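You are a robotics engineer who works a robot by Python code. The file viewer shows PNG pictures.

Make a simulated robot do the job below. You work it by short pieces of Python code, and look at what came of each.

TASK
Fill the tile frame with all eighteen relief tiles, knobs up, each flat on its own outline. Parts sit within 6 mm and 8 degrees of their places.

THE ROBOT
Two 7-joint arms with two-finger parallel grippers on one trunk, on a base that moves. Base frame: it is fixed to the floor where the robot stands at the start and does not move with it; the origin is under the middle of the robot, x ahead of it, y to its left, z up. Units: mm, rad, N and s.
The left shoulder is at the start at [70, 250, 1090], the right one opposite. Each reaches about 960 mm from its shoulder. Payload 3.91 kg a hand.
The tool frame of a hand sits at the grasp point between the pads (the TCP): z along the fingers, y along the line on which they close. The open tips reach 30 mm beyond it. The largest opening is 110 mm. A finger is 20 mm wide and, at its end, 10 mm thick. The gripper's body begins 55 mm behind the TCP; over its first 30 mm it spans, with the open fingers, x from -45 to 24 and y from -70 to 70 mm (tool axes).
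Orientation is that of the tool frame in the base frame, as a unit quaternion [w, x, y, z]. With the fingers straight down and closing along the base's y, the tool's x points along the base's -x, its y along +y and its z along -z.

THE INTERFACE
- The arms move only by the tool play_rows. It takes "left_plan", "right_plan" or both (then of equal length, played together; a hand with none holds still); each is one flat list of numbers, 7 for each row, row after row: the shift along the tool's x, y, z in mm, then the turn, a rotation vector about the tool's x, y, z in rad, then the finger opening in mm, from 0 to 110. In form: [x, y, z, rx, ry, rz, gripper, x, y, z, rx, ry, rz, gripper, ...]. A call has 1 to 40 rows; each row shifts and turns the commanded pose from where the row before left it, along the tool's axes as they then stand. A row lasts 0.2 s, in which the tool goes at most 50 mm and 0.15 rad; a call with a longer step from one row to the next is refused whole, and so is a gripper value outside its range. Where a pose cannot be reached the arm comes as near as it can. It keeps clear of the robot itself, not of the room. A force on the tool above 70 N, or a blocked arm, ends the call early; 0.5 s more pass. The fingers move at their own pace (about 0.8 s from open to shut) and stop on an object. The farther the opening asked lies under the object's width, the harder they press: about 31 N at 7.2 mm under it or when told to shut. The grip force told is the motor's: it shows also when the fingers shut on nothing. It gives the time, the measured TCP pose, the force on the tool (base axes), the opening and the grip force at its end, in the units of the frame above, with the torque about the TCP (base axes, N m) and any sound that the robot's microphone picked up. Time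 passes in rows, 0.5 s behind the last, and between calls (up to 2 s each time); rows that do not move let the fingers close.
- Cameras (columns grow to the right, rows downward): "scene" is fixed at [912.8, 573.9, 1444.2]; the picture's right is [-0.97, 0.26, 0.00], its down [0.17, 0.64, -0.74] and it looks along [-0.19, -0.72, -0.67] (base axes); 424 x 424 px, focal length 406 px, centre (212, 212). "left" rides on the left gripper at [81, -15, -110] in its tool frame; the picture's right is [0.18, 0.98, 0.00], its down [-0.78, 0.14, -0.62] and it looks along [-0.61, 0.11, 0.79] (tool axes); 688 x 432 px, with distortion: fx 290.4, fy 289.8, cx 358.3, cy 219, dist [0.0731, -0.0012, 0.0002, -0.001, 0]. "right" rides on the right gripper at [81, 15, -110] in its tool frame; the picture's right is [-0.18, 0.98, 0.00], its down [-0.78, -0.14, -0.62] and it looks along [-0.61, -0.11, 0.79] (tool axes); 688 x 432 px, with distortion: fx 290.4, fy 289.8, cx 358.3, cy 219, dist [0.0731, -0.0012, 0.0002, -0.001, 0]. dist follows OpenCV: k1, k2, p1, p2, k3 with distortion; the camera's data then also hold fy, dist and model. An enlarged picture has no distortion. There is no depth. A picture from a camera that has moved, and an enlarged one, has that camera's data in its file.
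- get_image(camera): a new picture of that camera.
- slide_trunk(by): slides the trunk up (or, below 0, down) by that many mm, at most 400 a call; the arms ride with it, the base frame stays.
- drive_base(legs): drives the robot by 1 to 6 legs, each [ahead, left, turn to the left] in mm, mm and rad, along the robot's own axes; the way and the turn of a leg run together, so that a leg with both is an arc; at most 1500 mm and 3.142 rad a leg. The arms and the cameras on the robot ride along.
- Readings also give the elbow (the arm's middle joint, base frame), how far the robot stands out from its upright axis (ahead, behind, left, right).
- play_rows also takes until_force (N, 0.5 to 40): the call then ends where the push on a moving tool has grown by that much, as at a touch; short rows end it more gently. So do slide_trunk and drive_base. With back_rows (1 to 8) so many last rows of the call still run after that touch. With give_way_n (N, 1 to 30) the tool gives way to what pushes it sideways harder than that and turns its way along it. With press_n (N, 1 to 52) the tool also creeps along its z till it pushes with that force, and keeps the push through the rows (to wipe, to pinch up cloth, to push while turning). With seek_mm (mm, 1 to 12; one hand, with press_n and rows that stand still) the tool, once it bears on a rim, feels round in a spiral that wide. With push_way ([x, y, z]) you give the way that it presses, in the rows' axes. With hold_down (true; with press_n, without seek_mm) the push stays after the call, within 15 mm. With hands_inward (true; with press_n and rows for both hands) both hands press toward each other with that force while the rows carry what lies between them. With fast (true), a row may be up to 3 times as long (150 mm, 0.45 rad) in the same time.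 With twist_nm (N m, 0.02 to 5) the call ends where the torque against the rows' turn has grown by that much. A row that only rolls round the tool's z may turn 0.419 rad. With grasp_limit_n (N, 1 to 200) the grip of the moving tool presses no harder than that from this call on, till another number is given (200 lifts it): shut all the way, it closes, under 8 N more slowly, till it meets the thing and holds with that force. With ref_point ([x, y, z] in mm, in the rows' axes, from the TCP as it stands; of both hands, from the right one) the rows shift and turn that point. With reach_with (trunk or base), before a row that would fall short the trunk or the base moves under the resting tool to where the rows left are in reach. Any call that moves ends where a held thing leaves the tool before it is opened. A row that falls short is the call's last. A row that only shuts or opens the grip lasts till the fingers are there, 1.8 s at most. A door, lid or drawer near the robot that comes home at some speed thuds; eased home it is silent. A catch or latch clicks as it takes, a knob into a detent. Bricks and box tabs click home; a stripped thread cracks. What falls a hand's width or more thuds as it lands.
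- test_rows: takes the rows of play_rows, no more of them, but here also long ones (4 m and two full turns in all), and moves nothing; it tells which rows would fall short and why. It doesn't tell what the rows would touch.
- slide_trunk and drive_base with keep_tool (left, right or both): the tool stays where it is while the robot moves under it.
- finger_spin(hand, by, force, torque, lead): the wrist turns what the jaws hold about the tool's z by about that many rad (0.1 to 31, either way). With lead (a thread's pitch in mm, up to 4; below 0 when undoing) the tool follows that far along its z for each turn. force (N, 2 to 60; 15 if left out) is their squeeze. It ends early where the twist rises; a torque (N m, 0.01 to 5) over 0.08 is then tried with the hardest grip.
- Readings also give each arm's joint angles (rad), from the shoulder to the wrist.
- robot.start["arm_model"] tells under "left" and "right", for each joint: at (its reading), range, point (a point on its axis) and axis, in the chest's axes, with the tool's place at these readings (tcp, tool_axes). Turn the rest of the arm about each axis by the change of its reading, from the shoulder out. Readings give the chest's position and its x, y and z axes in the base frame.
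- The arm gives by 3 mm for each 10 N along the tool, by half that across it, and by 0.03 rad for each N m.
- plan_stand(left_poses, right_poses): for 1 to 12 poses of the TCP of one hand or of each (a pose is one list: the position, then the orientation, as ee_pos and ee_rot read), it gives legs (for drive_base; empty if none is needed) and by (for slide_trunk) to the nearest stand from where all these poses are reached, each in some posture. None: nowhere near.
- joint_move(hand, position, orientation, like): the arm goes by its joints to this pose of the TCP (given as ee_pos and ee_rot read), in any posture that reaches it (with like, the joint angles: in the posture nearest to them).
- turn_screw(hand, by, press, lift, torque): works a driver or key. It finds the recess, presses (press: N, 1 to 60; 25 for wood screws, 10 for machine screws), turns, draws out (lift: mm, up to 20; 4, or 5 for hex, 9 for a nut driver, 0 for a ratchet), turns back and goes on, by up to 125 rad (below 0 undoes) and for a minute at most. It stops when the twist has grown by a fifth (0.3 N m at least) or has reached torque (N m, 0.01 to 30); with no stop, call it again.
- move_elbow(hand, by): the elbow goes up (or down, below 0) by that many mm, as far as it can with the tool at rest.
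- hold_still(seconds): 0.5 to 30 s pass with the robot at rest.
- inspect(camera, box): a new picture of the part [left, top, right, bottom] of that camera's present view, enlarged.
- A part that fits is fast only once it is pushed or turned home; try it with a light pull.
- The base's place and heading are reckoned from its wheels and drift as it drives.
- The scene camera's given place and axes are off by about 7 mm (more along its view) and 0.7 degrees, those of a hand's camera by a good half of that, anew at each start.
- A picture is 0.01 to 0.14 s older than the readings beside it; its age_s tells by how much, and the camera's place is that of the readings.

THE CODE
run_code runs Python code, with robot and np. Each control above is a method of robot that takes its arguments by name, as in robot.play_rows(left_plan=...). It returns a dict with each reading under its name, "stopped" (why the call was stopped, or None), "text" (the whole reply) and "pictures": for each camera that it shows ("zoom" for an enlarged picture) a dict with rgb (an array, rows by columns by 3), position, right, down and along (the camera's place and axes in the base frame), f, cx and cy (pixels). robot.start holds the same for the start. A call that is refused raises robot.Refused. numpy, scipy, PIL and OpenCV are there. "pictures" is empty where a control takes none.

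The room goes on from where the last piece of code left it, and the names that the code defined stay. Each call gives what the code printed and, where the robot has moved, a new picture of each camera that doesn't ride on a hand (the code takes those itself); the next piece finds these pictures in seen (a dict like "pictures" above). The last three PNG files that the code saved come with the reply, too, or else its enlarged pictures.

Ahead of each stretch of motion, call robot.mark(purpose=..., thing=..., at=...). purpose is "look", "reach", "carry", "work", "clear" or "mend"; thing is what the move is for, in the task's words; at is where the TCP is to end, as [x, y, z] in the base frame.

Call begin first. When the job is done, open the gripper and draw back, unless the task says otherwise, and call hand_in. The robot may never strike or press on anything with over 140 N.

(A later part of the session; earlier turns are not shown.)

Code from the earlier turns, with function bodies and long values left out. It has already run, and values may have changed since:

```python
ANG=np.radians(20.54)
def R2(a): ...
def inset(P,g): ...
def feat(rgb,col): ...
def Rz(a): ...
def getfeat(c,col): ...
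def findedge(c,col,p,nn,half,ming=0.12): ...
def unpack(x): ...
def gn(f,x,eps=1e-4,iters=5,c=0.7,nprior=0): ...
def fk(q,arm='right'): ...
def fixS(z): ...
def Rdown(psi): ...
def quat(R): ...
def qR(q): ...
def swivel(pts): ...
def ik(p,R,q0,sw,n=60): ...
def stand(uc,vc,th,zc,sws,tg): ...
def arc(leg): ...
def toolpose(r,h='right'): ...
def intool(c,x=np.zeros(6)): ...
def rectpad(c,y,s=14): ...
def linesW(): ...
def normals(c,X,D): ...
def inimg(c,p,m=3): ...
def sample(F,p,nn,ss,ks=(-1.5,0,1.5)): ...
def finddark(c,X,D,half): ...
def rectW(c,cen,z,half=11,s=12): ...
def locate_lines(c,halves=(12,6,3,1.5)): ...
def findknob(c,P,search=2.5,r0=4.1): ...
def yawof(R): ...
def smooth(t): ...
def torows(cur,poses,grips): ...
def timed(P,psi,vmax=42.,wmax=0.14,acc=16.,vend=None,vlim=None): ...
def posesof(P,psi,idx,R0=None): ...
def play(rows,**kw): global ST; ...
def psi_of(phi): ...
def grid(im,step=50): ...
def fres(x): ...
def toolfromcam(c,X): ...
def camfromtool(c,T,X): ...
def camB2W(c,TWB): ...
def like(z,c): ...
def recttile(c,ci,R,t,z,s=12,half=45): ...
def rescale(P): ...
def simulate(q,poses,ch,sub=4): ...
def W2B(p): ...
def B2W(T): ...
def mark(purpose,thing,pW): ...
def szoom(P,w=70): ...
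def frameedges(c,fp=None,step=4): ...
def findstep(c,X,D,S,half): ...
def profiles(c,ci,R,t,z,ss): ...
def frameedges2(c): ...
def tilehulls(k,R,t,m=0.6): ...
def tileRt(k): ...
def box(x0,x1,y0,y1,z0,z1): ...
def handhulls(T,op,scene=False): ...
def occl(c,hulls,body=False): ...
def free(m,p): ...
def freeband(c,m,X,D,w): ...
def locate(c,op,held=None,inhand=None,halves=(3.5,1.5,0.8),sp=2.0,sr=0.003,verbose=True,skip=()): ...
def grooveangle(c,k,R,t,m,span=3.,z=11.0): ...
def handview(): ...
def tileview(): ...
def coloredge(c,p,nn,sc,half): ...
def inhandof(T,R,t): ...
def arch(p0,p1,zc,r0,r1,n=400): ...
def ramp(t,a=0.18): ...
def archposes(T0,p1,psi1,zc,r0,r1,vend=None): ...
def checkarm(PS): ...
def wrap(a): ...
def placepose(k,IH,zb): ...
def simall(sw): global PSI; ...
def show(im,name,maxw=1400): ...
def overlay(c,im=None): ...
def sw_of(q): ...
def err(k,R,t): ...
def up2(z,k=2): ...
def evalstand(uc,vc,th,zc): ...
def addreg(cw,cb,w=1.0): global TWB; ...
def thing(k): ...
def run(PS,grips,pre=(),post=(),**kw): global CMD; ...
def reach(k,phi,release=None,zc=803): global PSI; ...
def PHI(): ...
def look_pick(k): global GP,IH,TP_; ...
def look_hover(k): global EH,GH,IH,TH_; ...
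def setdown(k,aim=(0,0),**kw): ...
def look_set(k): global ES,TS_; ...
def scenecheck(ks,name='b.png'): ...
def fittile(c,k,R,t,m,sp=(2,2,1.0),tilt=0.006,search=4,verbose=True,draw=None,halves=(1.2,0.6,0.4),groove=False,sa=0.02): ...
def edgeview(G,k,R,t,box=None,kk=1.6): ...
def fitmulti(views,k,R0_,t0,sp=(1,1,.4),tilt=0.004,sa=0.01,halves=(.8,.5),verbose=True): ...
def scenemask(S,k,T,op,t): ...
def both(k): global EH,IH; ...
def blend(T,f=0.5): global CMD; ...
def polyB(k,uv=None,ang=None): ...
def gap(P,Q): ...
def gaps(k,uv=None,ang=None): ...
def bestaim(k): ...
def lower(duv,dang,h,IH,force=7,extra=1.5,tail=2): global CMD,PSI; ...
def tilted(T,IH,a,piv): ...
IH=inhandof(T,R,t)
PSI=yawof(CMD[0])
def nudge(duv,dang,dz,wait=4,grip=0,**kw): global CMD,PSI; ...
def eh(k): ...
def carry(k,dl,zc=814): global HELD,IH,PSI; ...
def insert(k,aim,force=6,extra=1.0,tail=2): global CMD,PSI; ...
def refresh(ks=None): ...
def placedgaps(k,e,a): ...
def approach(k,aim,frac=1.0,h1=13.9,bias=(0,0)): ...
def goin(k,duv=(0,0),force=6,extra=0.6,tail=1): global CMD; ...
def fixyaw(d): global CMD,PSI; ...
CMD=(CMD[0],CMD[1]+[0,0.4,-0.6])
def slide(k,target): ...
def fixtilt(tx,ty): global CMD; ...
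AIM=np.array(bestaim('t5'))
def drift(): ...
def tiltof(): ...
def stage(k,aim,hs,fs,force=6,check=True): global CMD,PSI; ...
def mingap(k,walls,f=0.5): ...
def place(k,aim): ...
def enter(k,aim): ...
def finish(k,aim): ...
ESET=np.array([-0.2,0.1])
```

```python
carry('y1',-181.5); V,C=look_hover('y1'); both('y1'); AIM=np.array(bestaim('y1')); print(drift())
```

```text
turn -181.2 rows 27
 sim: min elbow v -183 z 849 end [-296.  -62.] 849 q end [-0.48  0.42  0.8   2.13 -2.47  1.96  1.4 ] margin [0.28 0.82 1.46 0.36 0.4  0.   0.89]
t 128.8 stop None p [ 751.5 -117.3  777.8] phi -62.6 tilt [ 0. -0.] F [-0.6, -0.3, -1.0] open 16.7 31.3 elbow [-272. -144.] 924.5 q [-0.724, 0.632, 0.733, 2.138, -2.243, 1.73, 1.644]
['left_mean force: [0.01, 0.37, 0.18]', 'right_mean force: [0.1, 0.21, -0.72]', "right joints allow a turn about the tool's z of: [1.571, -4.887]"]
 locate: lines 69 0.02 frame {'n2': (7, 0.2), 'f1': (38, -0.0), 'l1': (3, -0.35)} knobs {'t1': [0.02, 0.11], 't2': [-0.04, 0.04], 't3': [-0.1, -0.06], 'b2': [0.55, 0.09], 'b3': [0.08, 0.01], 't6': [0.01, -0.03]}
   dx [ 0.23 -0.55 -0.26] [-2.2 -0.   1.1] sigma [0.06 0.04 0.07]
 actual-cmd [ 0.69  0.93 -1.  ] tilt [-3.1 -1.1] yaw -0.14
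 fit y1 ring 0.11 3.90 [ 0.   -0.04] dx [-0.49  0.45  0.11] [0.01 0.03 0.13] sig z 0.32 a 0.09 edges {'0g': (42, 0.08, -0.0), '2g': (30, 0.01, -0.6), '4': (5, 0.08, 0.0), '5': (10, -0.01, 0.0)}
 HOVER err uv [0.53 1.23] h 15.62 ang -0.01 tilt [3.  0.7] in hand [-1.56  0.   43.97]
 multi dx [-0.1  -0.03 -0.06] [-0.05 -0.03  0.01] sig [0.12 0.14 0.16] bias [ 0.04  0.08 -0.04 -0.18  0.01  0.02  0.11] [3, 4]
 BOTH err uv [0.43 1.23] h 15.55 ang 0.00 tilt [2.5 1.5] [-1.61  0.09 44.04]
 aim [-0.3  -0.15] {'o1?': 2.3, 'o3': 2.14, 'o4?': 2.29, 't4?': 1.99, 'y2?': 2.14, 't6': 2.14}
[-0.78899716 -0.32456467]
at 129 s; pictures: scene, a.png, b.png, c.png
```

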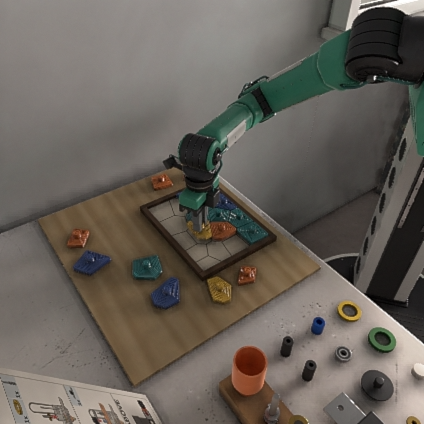

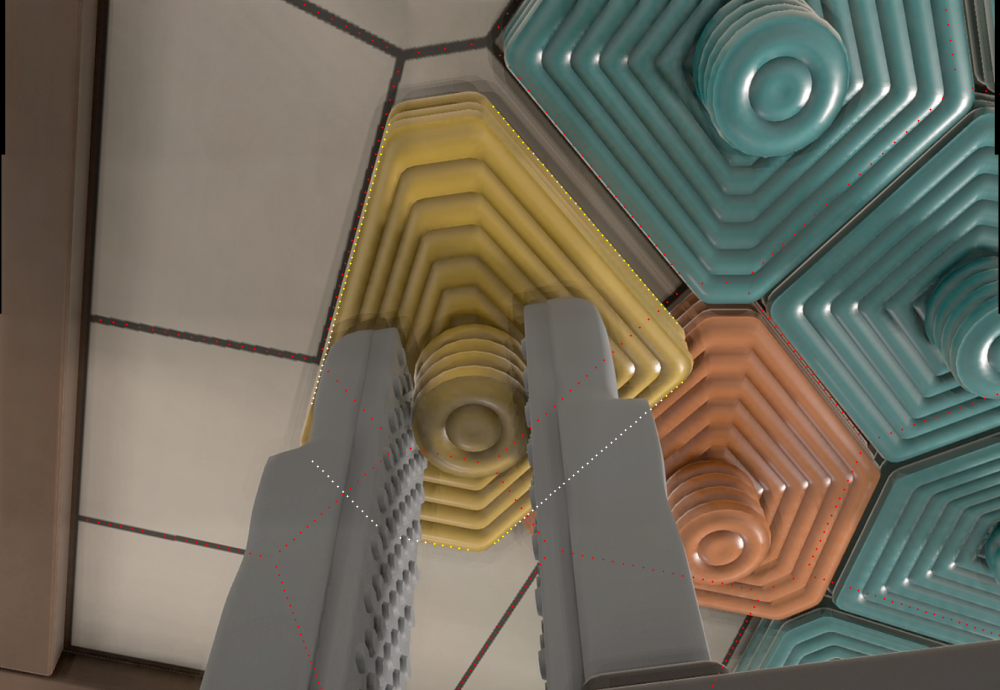

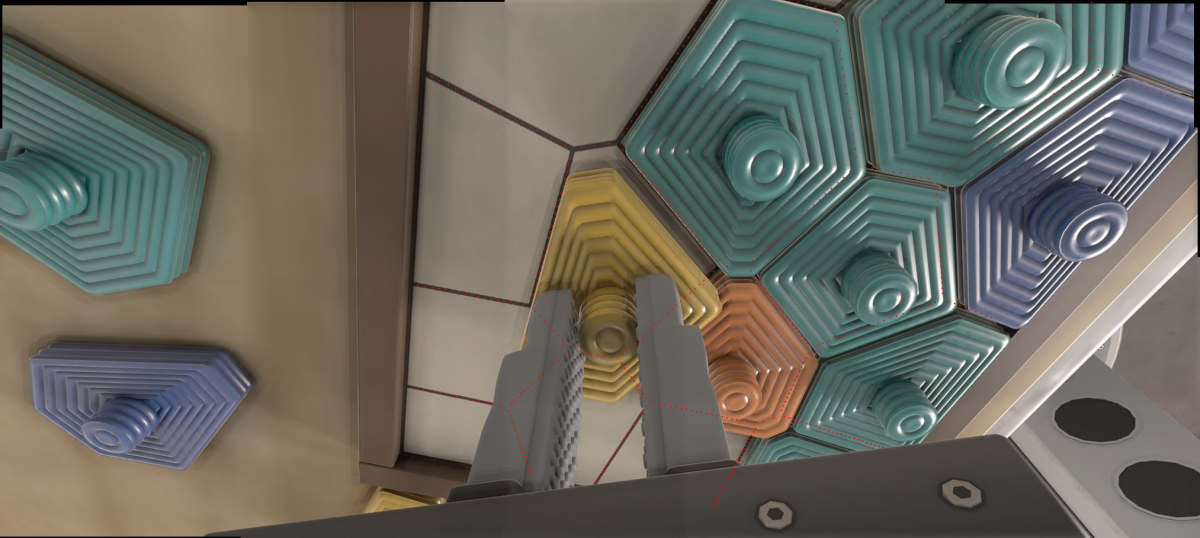

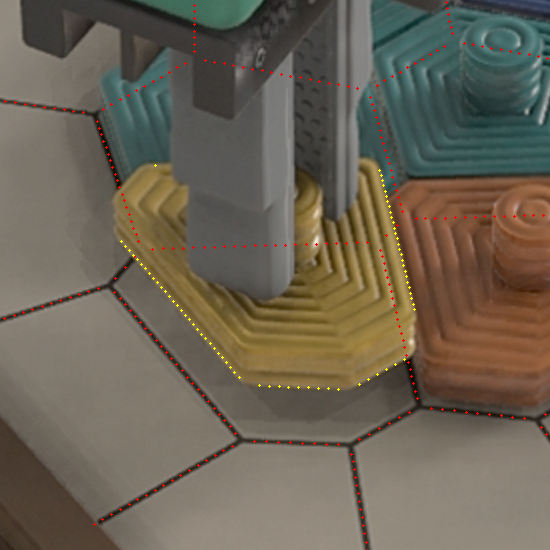

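```python
AIM=np.array([-0.7,-0.15]); e,a,h=eh('y1'); print(placedgaps('y1',e,a))
if stage('y1',AIM+[.3,0],[13.6,11.3,8.5],[.3,.6,1]): finish('y1',AIM)
```

```text
{'o3': 2.2, 't6': 3.7}
t 129.9 stop None p [ 752.  -119.6  773.4] phi -62.6 tilt [ 0. -0.] F [0.4, 0.1, -1.9] open 16.7 31.5 elbow [-275. -140.] 923.7 q [-0.726, 0.627, 0.724, 2.129, -2.253, 1.716, 1.637]
["right joints allow a turn about the tool's z of: [1.571, -4.887]"]
 steered [-0.04 -1.06] 0.0
 locate: lines 66 0.02 frame {'n2': (5, 0.24), 'f1': (34, 0.0)} knobs {'t1': [0.01, 0.12], 't2': [-0.06, 0.04], 'b2': [0.57, 0.08], 'b3': [0.08, 0.0], 't6': [0.0, -0.05]}
   dx [0.22 0.34 1.66] [-1.8  1.7  1.8] sigma [0.06 0.04 0.08]
 actual-cmd [0.01 0.77 0.19] tilt [-2.5 -1.5] yaw -0.14
 fit y1 ring 0.11 3.91 [ 0.01 -0.04] dx [0.08 0.04 0.05] [0.08 0.03 0.04] sig z 0.32 a 0.09 edges {'0g': (42, 0.12, -0.0), '2g': (30, 0.0, -0.2), '4': (5, 0.07, 0.5), '5': (10, -0.02, -0.0)}
 HOVER err uv [-0.2   0.25] h 9.74 ang 0.05 tilt [2.4 0.5] in hand [-1.58  0.   43.98]
 multi dx [-0.04 -0.06 -0.03] [-0.04 -0.06 -0.06] sig [0.12 0.14 0.16] bias [ 0.06  0.06 -0.04 -0.19 -0.    0.05  0.02] [3, 4]
 BOTH err uv [-0.26  0.21] h 9.71 ang -0.01 tilt [1.4 1.1] [-1.57  0.07 44.02]
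 gaps {'o1?': 1.99, 'o3': 2.02, 'o4?': 2.26, 't4?': 2.29, 'y2?': 1.78, 't6': 2.46} drift [-0.3  -0.38]
t 131.2 stop None p [ 752.4 -120.3  763.1] phi -62.6 tilt [ 0. -0.] F [0.6, -0.8, 0.4] open 16.7 30.5 elbow [-275. -141.] 918.9 q [-0.724, 0.62, 0.709, 2.112, -2.267, 1.695, 1.627]
["right joints allow a turn about the tool's z of: [1.745, -4.887]"]
 steered [-0.  0.] 0.0
 locate: lines 56 0.03 frame {'f1': (35, 0.0)} knobs {'t1': [0.02, 0.09], 't2': [-0.06, 0.01], 'b2': [0.53, 0.07], 'b3': [0.03, -0.04], 't6': [0.02, -0.04]}
   dx [ 0.02 -0.89 -0.63] [-3.3  1.5 -0.5] sigma [0.07 0.04 0.07]
 rigid err uv [-0.02 -1.31] h -0.14 ang -0.00 tilt [1.6 1.7]
 fit y1 ring 0.12 3.90 [ 0.03 -0.06] dx [0.06 0.09 0.  ] [ 0.02  0.03 -0.12] sig z 0.03 a 0.07 edges {'0g': (42, -0.23, 0.2), '2g': (30, 0.32, -0.4), '4': (5, 0.05, 0.0), '5': (11, 0.04, 0.0)}
 SET err uv [ 0.09 -1.32] h 0.00 ang -0.13 tilt [ 0.5 -0.4]
 gaps {'o1?': 2.95, 'o3': 2.96, 'o4?': 1.8, 't4?': 0.73, 'y2?': 3.32, 't6': 1.29} E [ 0.77 -0.54  0.56]
at 131 s; pictures: scene, b.png, c.png, a.png
```

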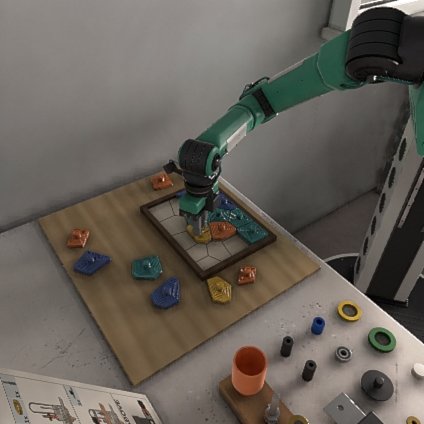

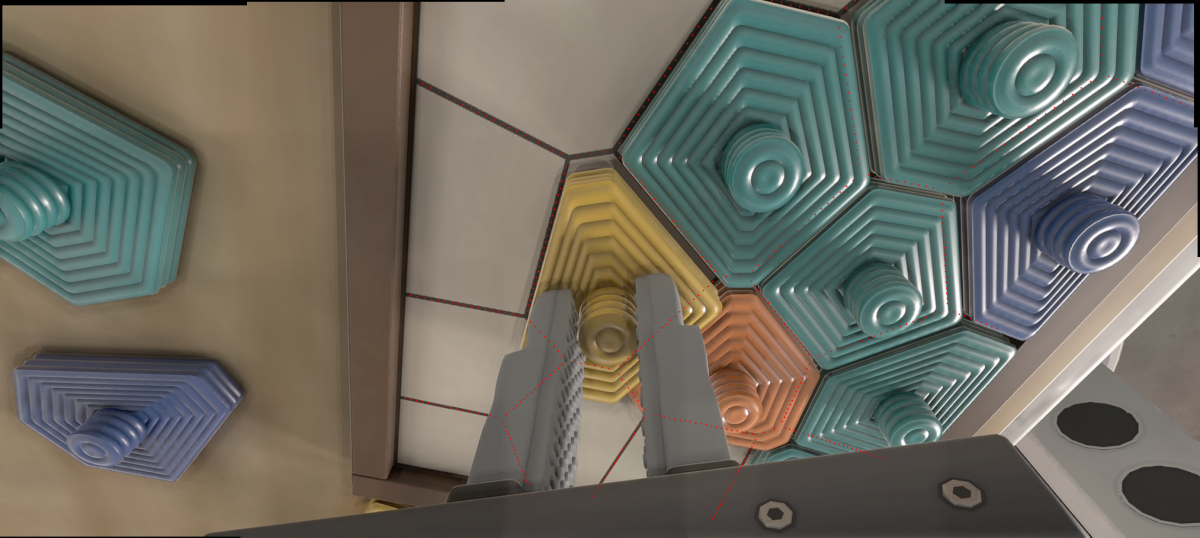

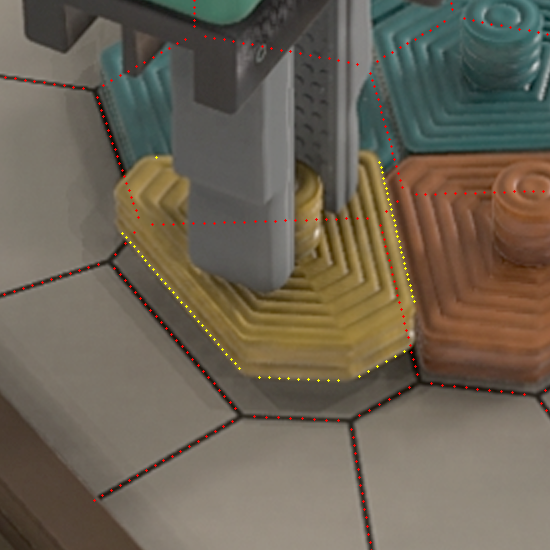

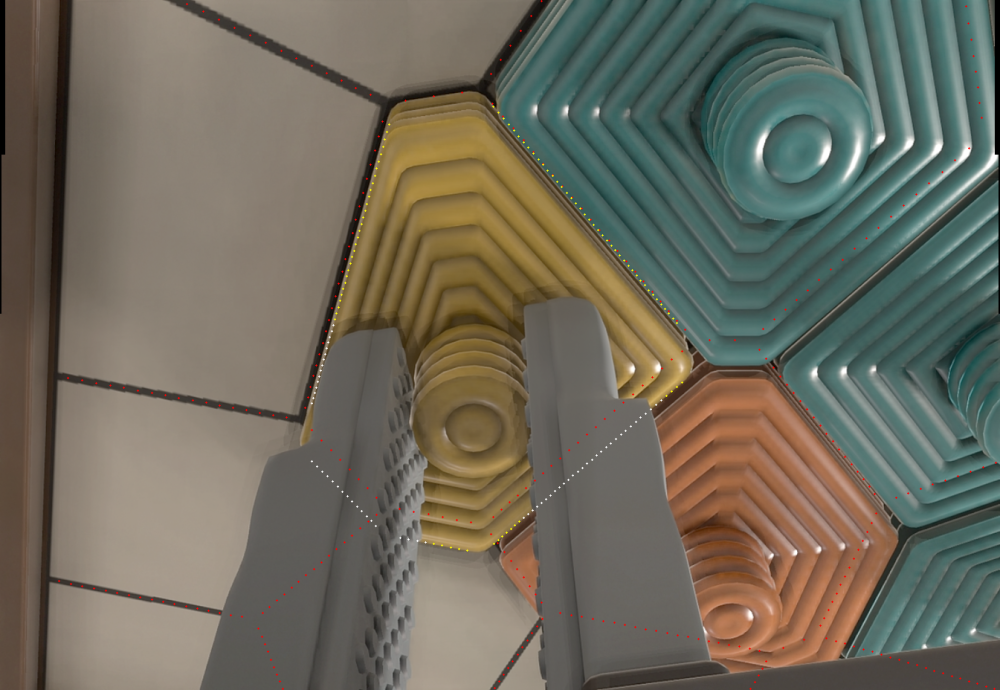

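```python
slide('y1',(-0.9,-0.2)); reach('b2',-55,release='y1'); V,C=look_pick('b2'); refresh()
```

```text
t 131.9 stop None p [ 750.6 -118.3  763.1] phi -62.6 tilt [-0.7 -1.9] F [1.1, -2.1, 0.4] open 16.7 31.1 elbow [-275. -141.] 918.9 q [-0.724, 0.62, 0.705, 2.115, -2.269, 1.695, 1.632]
["right joints allow a turn about the tool's z of: [1.745, -4.887]"]
 commanded [-0.99  1.13] 0 0.0
 locate: lines 57 0.03 frame {'f1': (35, -0.0)} knobs {'t1': [0.0, 0.09], 't2': [-0.06, 0.01], 'b2': [0.55, 0.08], 'b3': [0.03, -0.05], 't6': [0.01, -0.04]}
   dx [ 0.45 -0.78  0.08] [-1.8  2.2 -1.4] sigma [0.06 0.04 0.07]
 rigid err uv [-0.77 -0.17] h -0.14 ang 0.02 tilt [1.  2.7]
 fit y1 ring 0.12 3.91 [ 0.04 -0.02] dx [0.04 0.06 0.  ] [ 0.02  0.03 -0.15] sig z 0.03 a 0.08 edges {'0g': (42, 0.19, 0.7), '2g': (30, 0.03, -0.2), '4': (5, 0.06, 0.4), '5': (10, 0.02, 0.0)}
 SET err uv [-0.69 -0.2 ] h 0.00 ang -0.12 tilt [ 0.6 -0.3]
 gaps {'o1?': 2.55, 'o3': 1.77, 'o4?': 2.62, 't4?': 2.08, 'y2?': 2.16, 't6': 1.82} E [ 0.98 -0.41  0.55]
t 132.5 stop None p [ 751.7 -118.6  763.2] phi -62.6 tilt [-1.4 -3.7] F [0.4, 1.1, 1.3] open 33.9 0.0 elbow [-277. -140.] 919.7 q [-0.723, 0.621, 0.703, 2.114, -2.269, 1.696, 1.634]
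['left_mean force: [-0.15, -0.23, -0.19]', 'right_mean force: [0.23, -0.44, -0.06]', "right joints allow a turn about the tool's z of: [1.745, -4.887]"]
 sim: min elbow v -147 z 928 end [-95. -80.] 928 q end [-0.12  0.89  0.17  1.7  -2.24  1.67  1.63] margin [0.43 1.03 1.83 0.38 0.6  0.23 1.31]
t 134.8 stop None p [863.4  41.7 757.3] phi -54.4 tilt [-2.5 -1.3] F [0.4, 0.2, -0.2] open 33.9 0.1 elbow [-76. -92.] 945.4 q [-0.147, 0.974, 0.127, 1.712, -2.159, 1.607, 1.686]
["right joints allow a turn about the tool's z of: [1.745, -4.887]"]
 locate: lines 82 0.02 frame {'f0': (21, 0.0), 'l1': (13, -0.28)} knobs {'b2': [0.32, -0.01]}
   dx [-0.52 -0.83  0.27] [-1.8 -0.7 -0.5] sigma [0.19 0.1  0.23]
 actual-cmd [ 1.05 -1.39  2.59] fk-cmd [ 1.46 -0.4   2.46] tilt [-2.6  0.6] yaw -0.07
 fit b2 ring 0.12 3.92 [-0.13 -0.11] dx [ 0.68 -0.04  0.34] [ 0.05 -0.02  0.04] sig z 0.25 a 0.06 edges {'0g': (21, 0.2, 0.2), '1': (10, 0.1, -0.3), '2': (12, 0.05, 0.2), '3': (26, 0.01, -0.0), '4': (10, -0.07, -0.1), '5': (57, 0.09, 0.0)}
 in hand [-0.95 -0.95 46.45]
 knobs moved {'y1': [-0.41, 0.51], 'o3': [-0.01, -0.05], 't1': [-0.02, -0.01], 't2': [-0.02, 0.03], 't3': [-0.04, -0.02], 't5': [-0.31, 0.07], 'b3': [0.11, -0.27], 'b4': None, 'b5': [0.05, 0.01], 't6': [-0.07, 0.2]}
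at 135 s; pictures: scene, a.png
```

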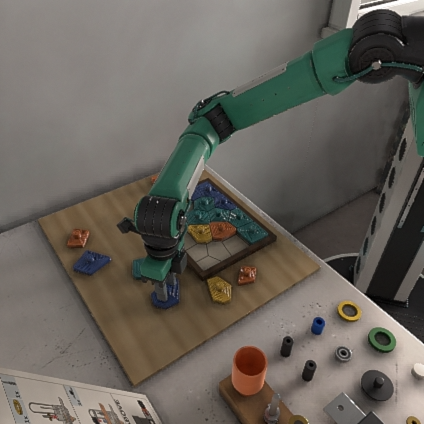

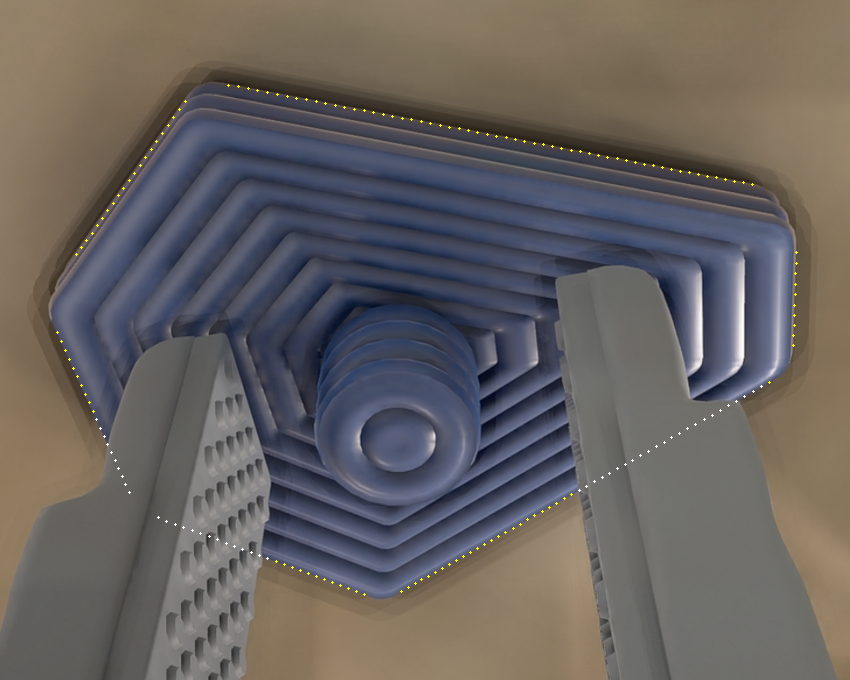

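```python
ESET=np.array([0.1,-0.1])
carry('b2',58); V,C=look_hover('b2'); both('b2'); AIM=np.array(bestaim('b2')); print(drift())
```

```text
turn 57.8 rows 13
 sim: min elbow v -198 z 953 end [-330. -195.] 1018 q end [-1.07  0.66  0.96  2.01 -2.05  1.49  0.29] margin [0.07 1.06 1.56 0.48 0.71 0.34 1.3 ]
t 138.5 stop None p [ 776.9 -233.6  782. ] phi 3.2 tilt [-0.7 -6.3] F [0.4, -0.3, -1.2] open 16.7 30.8 elbow [-328. -162.] 956.1 q [-0.901, 0.557, 0.981, 2.011, -2.154, 1.648, 0.206]
['left_mean force: [-0.31, 0.12, -0.5]', 'right_mean force: [-0.08, -0.22, -0.79]', "right joints allow a turn about the tool's z of: [3.142, -3.316]"]
 locate: lines 121 0.02 frame {'f1': (17, -0.05), 'r1': (10, 0.05), 'l1': (4, -0.5), 'l2': (18, 0.22)} knobs {'o2': [0.28, -0.01], 'y1': [0.03, -0.29], 'o3': [-0.02, -0.31], 't2': [-0.09, -0.15], 't6': [-0.02, -0.16]}
   dx [-1.1   0.57  0.19] [-1.6 -3.2  0.9] sigma [0.04 0.04 0.07]
 actual-cmd [-0.11  0.11 -0.31] tilt [ 1.8 -4.8] yaw -0.17
 fit b2 ring 0.12 3.89 [ 0.07 -0.02] dx [-0.3   0.03 -0.06] [-0.07 -0.07 -0.26] sig z 0.23 a 0.09 edges {'0g': (21, -0.38, -0.4), '1': (16, 0.05, -0.6), '3': (23, -0.04, -0.0), '4': (10, 0.01, -0.5), '5': (57, -0.06, -0.1)}
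 HOVER err uv [-0.33  0.04] h 16.13 ang -0.42 tilt [-4.3  3.3] in hand [-1.22 -0.15 46.51]
 multi dx [0.21 0.02 0.19] [-0.13 -0.2   0.2 ] sig [0.11 0.1  0.15] bias [ 0.24  0.05 -0.06  0.01  0.01 -0.06  0.03  0.25  0.22 -0.09  0.04] [5, 6]
 BOTH err uv [-0.13 -0.02] h 16.33 ang -0.22 tilt [-7.8  5.5] [-1.01 -0.08 46.32]
 aim [-0.45 -0.  ] {'t1': 2.65, 'b1?': 2.43, 't4?': 2.33, 'b4': 2.87, 't6': 1.67, 'r': 1.6}
[ 0.08582303 -0.18873101]
at 139 s; pictures: scene, a.png, b.png, c.png
```

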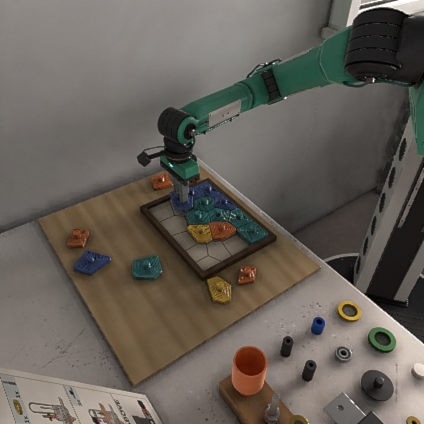

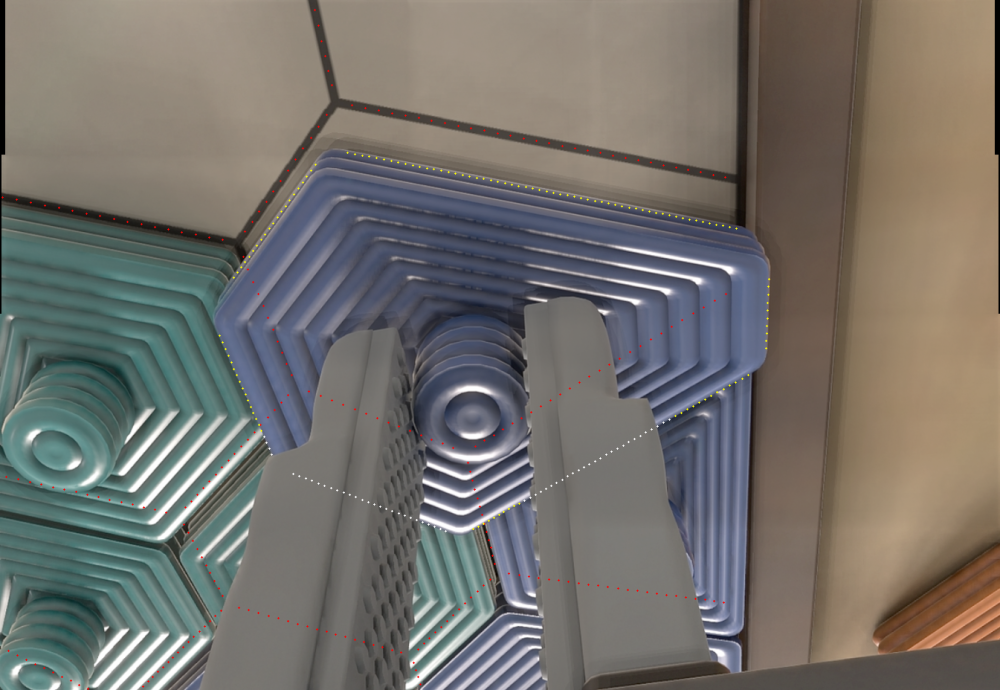

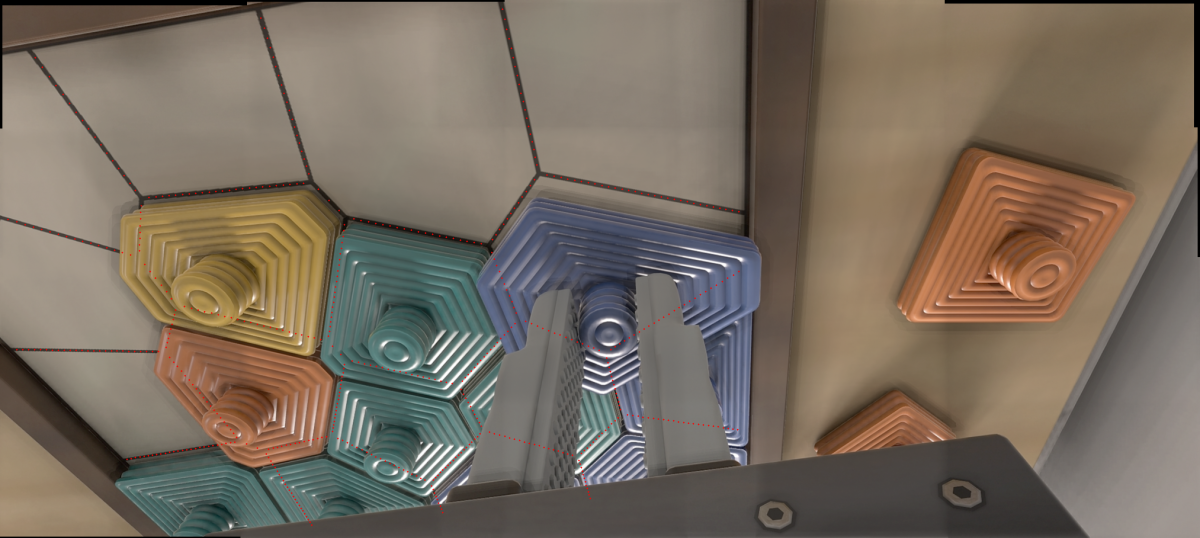

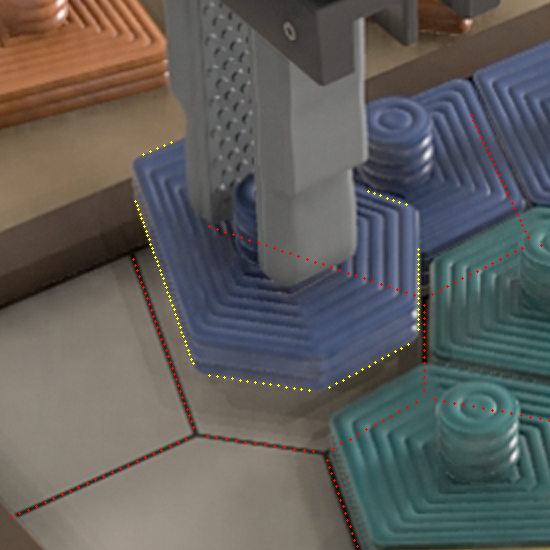

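```python
print(place('b2',np.array([-0.7,0.1])))
```

```text
t 139.1 stop None p [ 776.9 -234.7  778.9] phi 3.2 tilt [-0.7 -6.3] F [0.6, -0.3, -1.3] open 16.7 31.1 elbow [-326. -160.] 954.9 q [-0.901, 0.552, 0.976, 2.011, -2.159, 1.642, 0.204]
["right joints allow a turn about the tool's z of: [3.142, -3.316]"]
 steered [-0.66  0.31] 0.0
 locate: lines 119 0.02 frame {'f1': (15, 0.0), 'r1': (5, 0.09), 'l1': (6, -0.51), 'l2': (18, 0.23)} knobs {'o2': [0.31, -0.02], 'y1': [0.03, -0.28], 'o3': [0.03, -0.26], 't2': [-0.11, -0.12], 't6': [-0.02, -0.17]}
   dx [-0.08 -0.9   0.34] [-1.2 -2.4  2. ] sigma [0.04 0.04 0.07]
 actual-cmd [-0.08  0.05 -0.55] tilt [ 1.9 -4.8] yaw -0.18
 fit b2 ring 0.12 3.89 [-0.03 -0.09] dx [0.27 0.05 0.14] [ 0.05 -0.17 -0.05] sig z 0.23 a 0.08 edges {'0g': (21, 0.1, 0.1), '1': (17, 0.06, -0.2), '3': (22, 0.04, 0.1), '4': (10, -0.06, -0.3), '5': (57, 0.1, -0.0)}
 HOVER err uv [-0.5   0.17] h 13.80 ang -0.28 tilt [-10.8   4.6] in hand [-7.500e-01 -2.000e-02  4.618e+01]
 multi dx [0.05 0.01 0.11] [-0.06  0.01  0.06] sig [0.11 0.1  0.15] bias [ 0.08  0.05  0.02 -0.09  0.09  0.03 -0.    0.23  0.24 -0.13  0.1 ] [5, 6]
 BOTH err uv [-0.45  0.17] h 13.91 ang -0.22 tilt [-10.7   5.7] [-7.000e-01 -1.000e-02  4.607e+01]
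 gaps {'t1': 2.54, 'b1?': 2.38, 't4?': 2.14, 'b4': 3.03, 't6': 1.46, 'r': 1.72} drift [ 0.08 -0.14]
t 140.1 stop None p [ 776.8 -233.9  775.4] phi 3.2 tilt [-0.7 -6.3] F [0.3, 0.1, -0.3] open 16.7 30.9 elbow [-326. -160.] 954.9 q [-0.901, 0.552, 0.97, 2.005, -2.162, 1.635, 0.202]
["right joints allow a turn about the tool's z of: [3.142, -3.316]"]
 steered [-0.  0.] 0.0
 locate: lines 117 0.02 frame {'f1': (14, -0.05), 'r1': (5, 0.1), 'l1': (10, -0.45), 'l2': (16, 0.35)} knobs {'o2': [0.28, -0.02], 'y1': [0.05, -0.26], 'o3': [0.02, -0.25], 't2': [-0.13, -0.12], 't6': [-0.02, -0.16]}
   dx [-0.23  0.14 -0.38] [-1.4 -3.7 -1.2] sigma [0.04 0.04 0.07]
 actual-cmd [-0.39  0.03  0.53] tilt [ 2.2 -4.9] yaw -0.18
 fit b2 ring 0.12 3.89 [ 0.   -0.09] dx [0.03 0.02 0.03] [ 0.07 -0.06 -0.06] sig z 0.23 a 0.08 edges {'0g': (21, 0.05, 0.2), '1': (17, 0.04, -0.1), '3': (22, 0.05, -0.0), '4': (10, -0.09, -0.3), '5': (57, 0.07, -0.0)}
 HOVER err uv [-0.71  0.25] h 10.90 ang -0.29 tilt [-12.    4.7] in hand [-6.600e-01 -1.000e-02  4.604e+01]
 multi dx [-0.  -0.   0.1] [-0.03  0.05  0.02] sig [0.12 0.1  0.17] bias [ 0.07  0.01  0.02 -0.12  0.1   0.08  0.33  0.33 -0.05  0.03] [5, 5]
 BOTH err uv [-0.71  0.25] h 11.00 ang -0.26 tilt [-11.1   5.2] [-6.600e-01 -1.000e-02  4.595e+01]
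 gaps {'t1': 2.27, 'b1?': 2.63, 't4?': 2.27, 'b4': 2.85, 't6': 1.35, 'r': 1.8} drift [ 0.29 -0.21]
t 141.3 stop None p [ 778.  -234.7  766.3] phi 3.8 tilt [-1.5 -2.4] F [-0.8, -1.9, 4.8] open 16.7 30.6 elbow [-331. -160.] 951.8 q [-0.894, 0.55, 0.946, 1.986, -2.175, 1.613, 0.19]
["right joints allow a turn about the tool's z of: [3.142, -3.316]"]
 steered [-0.  0.] 0.21
 locate: lines 75 0.02 frame {'f1': (13, 0.05), 'r1': (8, 0.1), 'l2': (8, 0.35)} knobs {'o2': [0.08, -0.04], 'y1': [0.0, -0.3], 'o3': [0.02, -0.27], 't6': [-0.08, -0.18]}
   dx [-0.38  0.6   0.51] [-2.2 -3.1 -2. ] sigma [0.08 0.04 0.07]
 rigid err uv [0.16 0.03] h 0.31 ang 0.14 tilt [-11.7   4.9]
 fit b2 ring 0.12 3.88 [-0.12  0.03] dx [-0.14  0.01  0.  ] [-0.04 -0.11 -0.08] sig z 0.03 a 0.05 edges {'0g': (21, 0.2, 0.1), '1': (17, 0.02, -0.1), '3': (22, 0.07, 0.1), '4': (10, 0.02, -0.1), '5': (57, 0.13, -0.0)}
 SET err uv [-0.13  0.11] h 0.00 ang 0.06 tilt [-1.9  0.7]
 gaps {'t1': 2.78, 'b1?': 2.17, 't4?': 2.02, 'b4': 3.16, 't6': 1.54, 'r': 1.74} E [0.47 0.13 1.34]
set
at 141 s; pictures: scene, b.png, c.png, a.png
```

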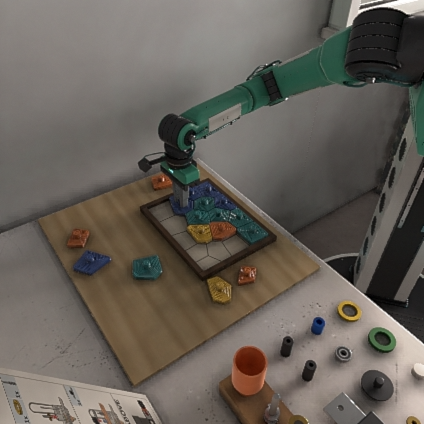

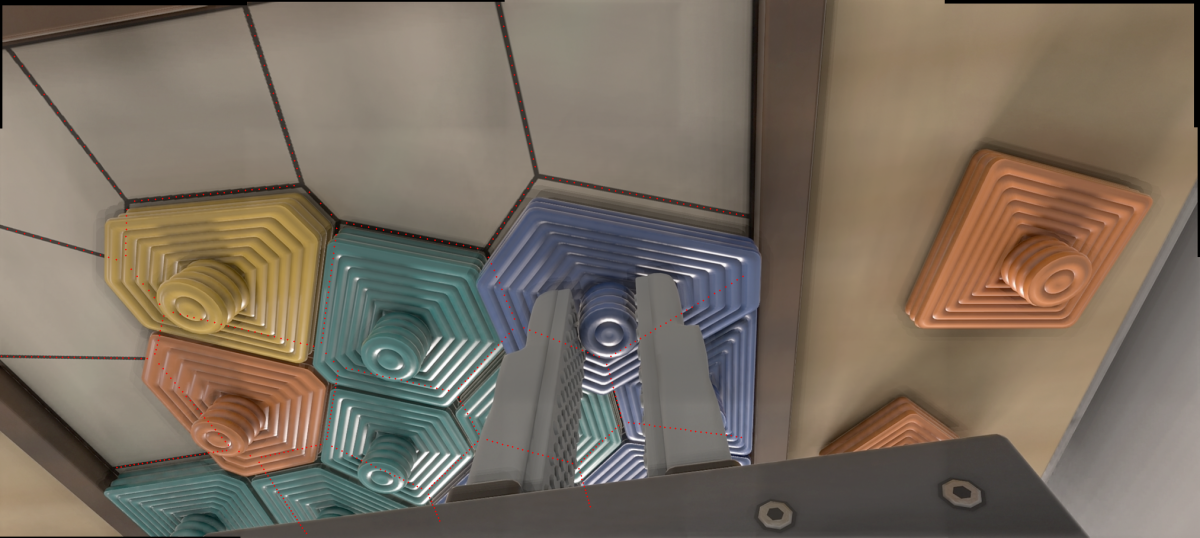

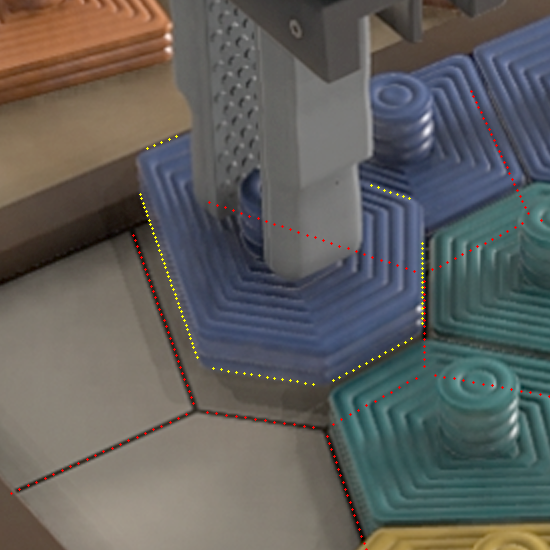

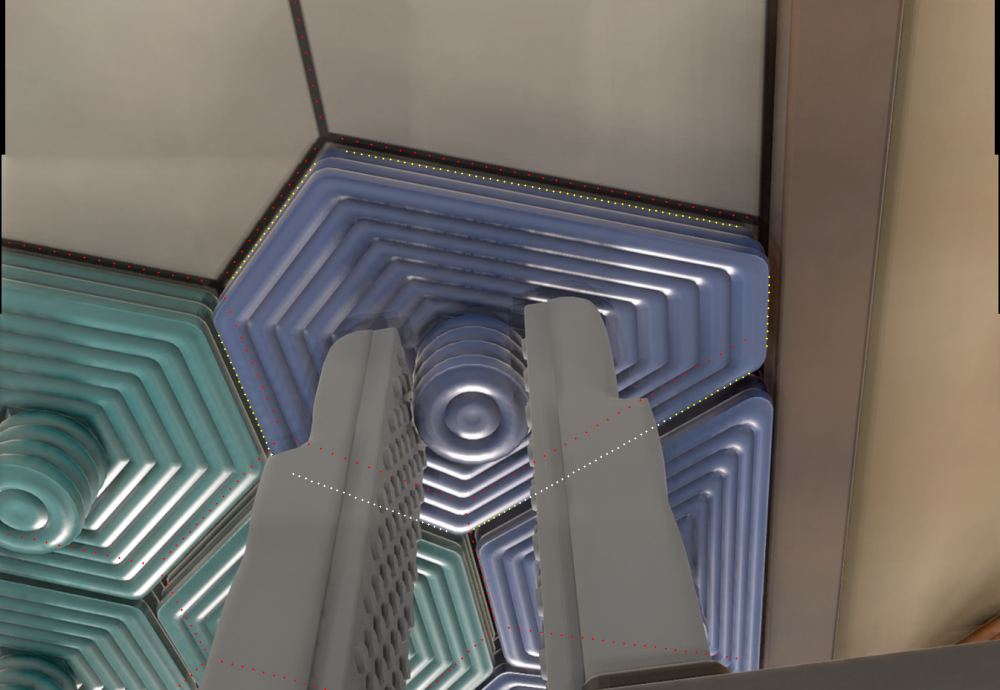

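```python
def stage(k,aim,hs,fs,force=6,check=True):
    global CMD,PSI,IH
    e,a,h=eh(k); duv=np.array(aim)-e-drift(); da=-a*.8 if abs(a)>.004 else 0
    if np.linalg.norm(duv)<0.35: duv=duv*0
    t0=CMD[1]+CMD[0]@IH[1]; PS=[]
    for x,f in zip(hs,fs):
        R=Rz(da*f)@CMD[0]; PS.append((R,t0+np.r_[R2(ANG)@duv*f,min(x,h)-h]-R@IH[1]))
    PS+=[PS[-1]]; r=play(torows(CMD,PS,[0]*len(PS)),until_force=force); CMD=PS[-1]; PSI+=da*fs[-1]; print(' steered',(duv*fs[-1]).round(2),round(np.degrees(da),2))
    IH=IH0
    if check:
        look_hover(k); d=np.linalg.norm(IH[1]-IH0[1]); print(' in-hand change %.2f'%d); e,a,h=eh(k); print(' gaps',gaps(k,e,a),'drift',drift().round(2))
        return r['stopped'] is None and tiltof()<0.025 and d<0.6
    look_set(k); print(' gaps',gaps(k),'E',(TS_[1]-CMD[1]).round(2)); return True
def hover(k,dl,**kw):
    global IH0,AIM
    carry(k,dl,**kw); look_hover(k); both(k); IH0=IH; AIM=np.array(bestaim(k)); print(' drift',drift().round(2),'now',placedgaps(k,*eh(k)[:2]))
fixtilt(0,-0.002); GZ=43.6
reach('b1',0,release='b2'); V,C=look_pick('b1'); refresh()
```

```text
t 142.8 stop None p [ 777.9 -234.6  766.2] phi 3.8 tilt [-3.1 -4.8] F [-0.4, 0.7, -0.1] open 33.6 0.1 elbow [-330. -159.] 951.7 q [-0.894, 0.552, 0.946, 1.986, -2.175, 1.614, 0.19]
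['left_mean force: [0.34, 0.39, 0.08]', 'right_mean force: [0.0, -0.4, 0.13]', "right joints allow a turn about the tool's z of: [3.142, -3.316]"]
 sim: min elbow v -170 z 960 end [ -60. -103.] 989 q end [-0.08  1.07  0.23  1.16 -2.08  1.5   0.21] margin [0.26 0.96 1.58 0.51 0.69 0.33 2.72]
t 145.4 stop None p [1024.4  -91.4  755.7] phi 0.8 tilt [1.6 2.3] F [0.1, -0.7, -0.8] open 33.6 0.0 elbow [ -52. -101.] 983.4 q [-0.108, 1.086, 0.244, 1.175, -2.061, 1.489, 0.215]
["right joints allow a turn about the tool's z of: [3.142, -3.316]"]
 locate: lines 0 0.00 frame {} knobs {'o4': [0.02, 0.04], 'b1': [-0.03, -0.03]}
   dx [ 0.84 -0.86  1.15] [-2.1 -0.5 -0.5] sigma [0.19 0.15 0.28]
 actual-cmd [ 1.84 -1.36  1.19] fk-cmd [ 0.96 -0.32  0.05] tilt [-0.1 -1.3] yaw 0.06
 fit b1 ring 0.12 3.93 [-0.08 -0.08] dx [ 0.07  0.05 -0.06] [-0.04  0.02 -0.04] sig z 0.39 a 0.06 edges {'0': (21, -0.01, 0.1), '1': (38, -0.1, 0.3), '2g': (51, 0.11, -0.1), '3g': (41, 0.27, -0.3)}
 in hand [-1.14 -1.99 44.85]
 knobs moved {'y1': [0.01, 0.05], 'o3': [0.01, -0.06], 't1': [-0.0, -0.02], 't2': [0.01, -0.01], 't3': [-0.0, -0.06], 't5': [0.04, -0.05], 'b2': [0.19, 0.37], 'b3': [0.12, -0.21], 'b4': [0.19, -0.3], 'b5': [0.01, 0.01], 't6': [-0.06, 0.2]}
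at 145 s; pictures: scene, a.png
```

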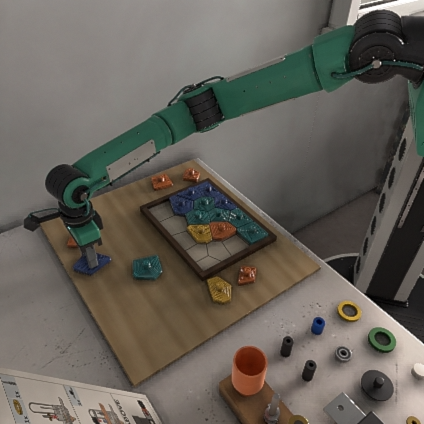

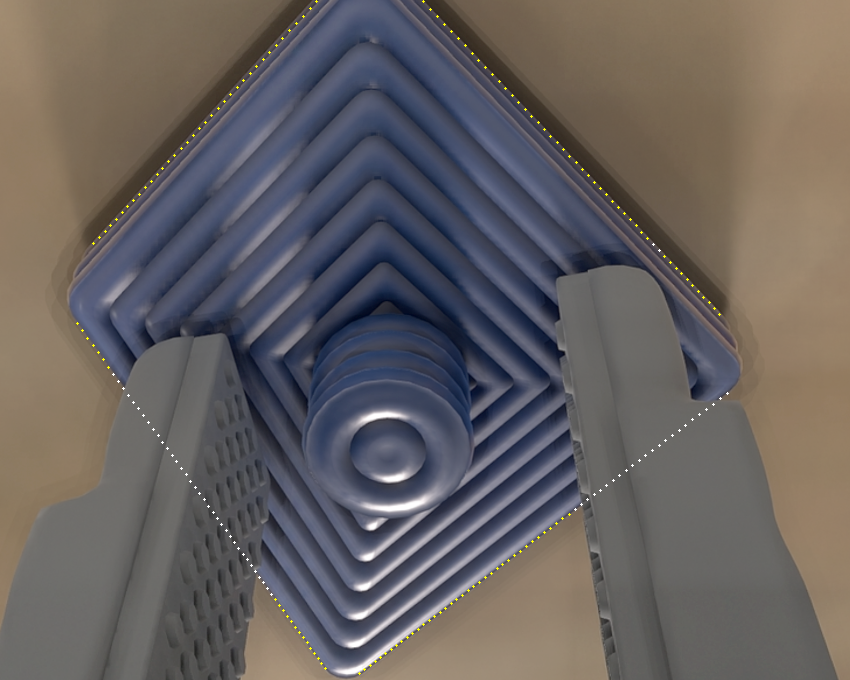

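```python
ESET=np.array([0.4,0.0]); hover('b1',56)
```

```text
turn 55.8 rows 12
 sim: min elbow v -193 z 994 end [-285. -190.] 997 q end [-0.95  0.73  0.94  1.86 -2.05  1.54 -0.69] margin [0.2  1.13 1.58 0.64 0.8  0.39 2.31]
t 148.9 stop None p [ 830.4 -227.2  783.7] phi 56.3 tilt [1.9 4.1] F [-0.4, -0.4, -0.6] open 16.9 30.9 elbow [-279. -174.] 972.8 q [-0.887, 0.695, 0.955, 1.869, -2.094, 1.593, -0.716]
['left_mean force: [-0.07, 0.12, 0.15]', 'right_mean force: [-0.02, -0.1, -1.03]', "right joints allow a turn about the tool's z of: [4.014, -2.269]"]
 locate: lines 7 0.01 frame {'n2': (3, 0.3), 'r2': (10, 0.11)} knobs {'t1': [-0.02, -0.02], 't2': [0.01, 0.04], 'b2': [-0.03, 0.05], 'b3': [-0.0, -0.07], 't6': [0.14, -0.09]}
   dx [-0.22  1.06 -0.18] [ 2.5 -3.5 -1.7] sigma [0.15 0.1  0.19]
 actual-cmd [-0.42  1.33  1.89] tilt [5.8 3.8] yaw -0.25
 fit b1 ring 0.12 3.87 [-0.15  0.02] dx [ 0.07 -0.4  -0.02] [-0.1  -0.09  0.11] sig z 0.31 a 0.07 edges {'0': (16, -0.16, 0.0), '1': (29, 0.07, -0.0), '2g': (53, -0.08, -0.0), '3g': (41, 0.26, 0.2)}
 HOVER err uv [0.3  1.06] h 18.36 ang -0.14 tilt [-6.7 -2.1] in hand [-1.51  0.17 44.87]
 multi dx [-0.12 -0.12 -0.23] [ 0.06 -0.05  0.05] sig [0.12 0.22 0.26] bias [-0.21  0.14  0.01  0.37  0.15 -0.07 -0.1   0.06] [4, 4]
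 BOTH err uv [0.15 1.  ] h 18.13 ang -0.09 tilt [-7.5 -3.2] [-1.66  0.07 45.1 ]
 aim [-0.15  0.15] {'t4?': 1.85, 'b2': 1.78, 'f': 1.65, 'r': 1.75}
 drift [ 0.21 -1.08] now {'b2': 1.73, 'f': 1.3, 'r': 2.55}
at 149 s; pictures: scene, a.png, b.png, c.png
```

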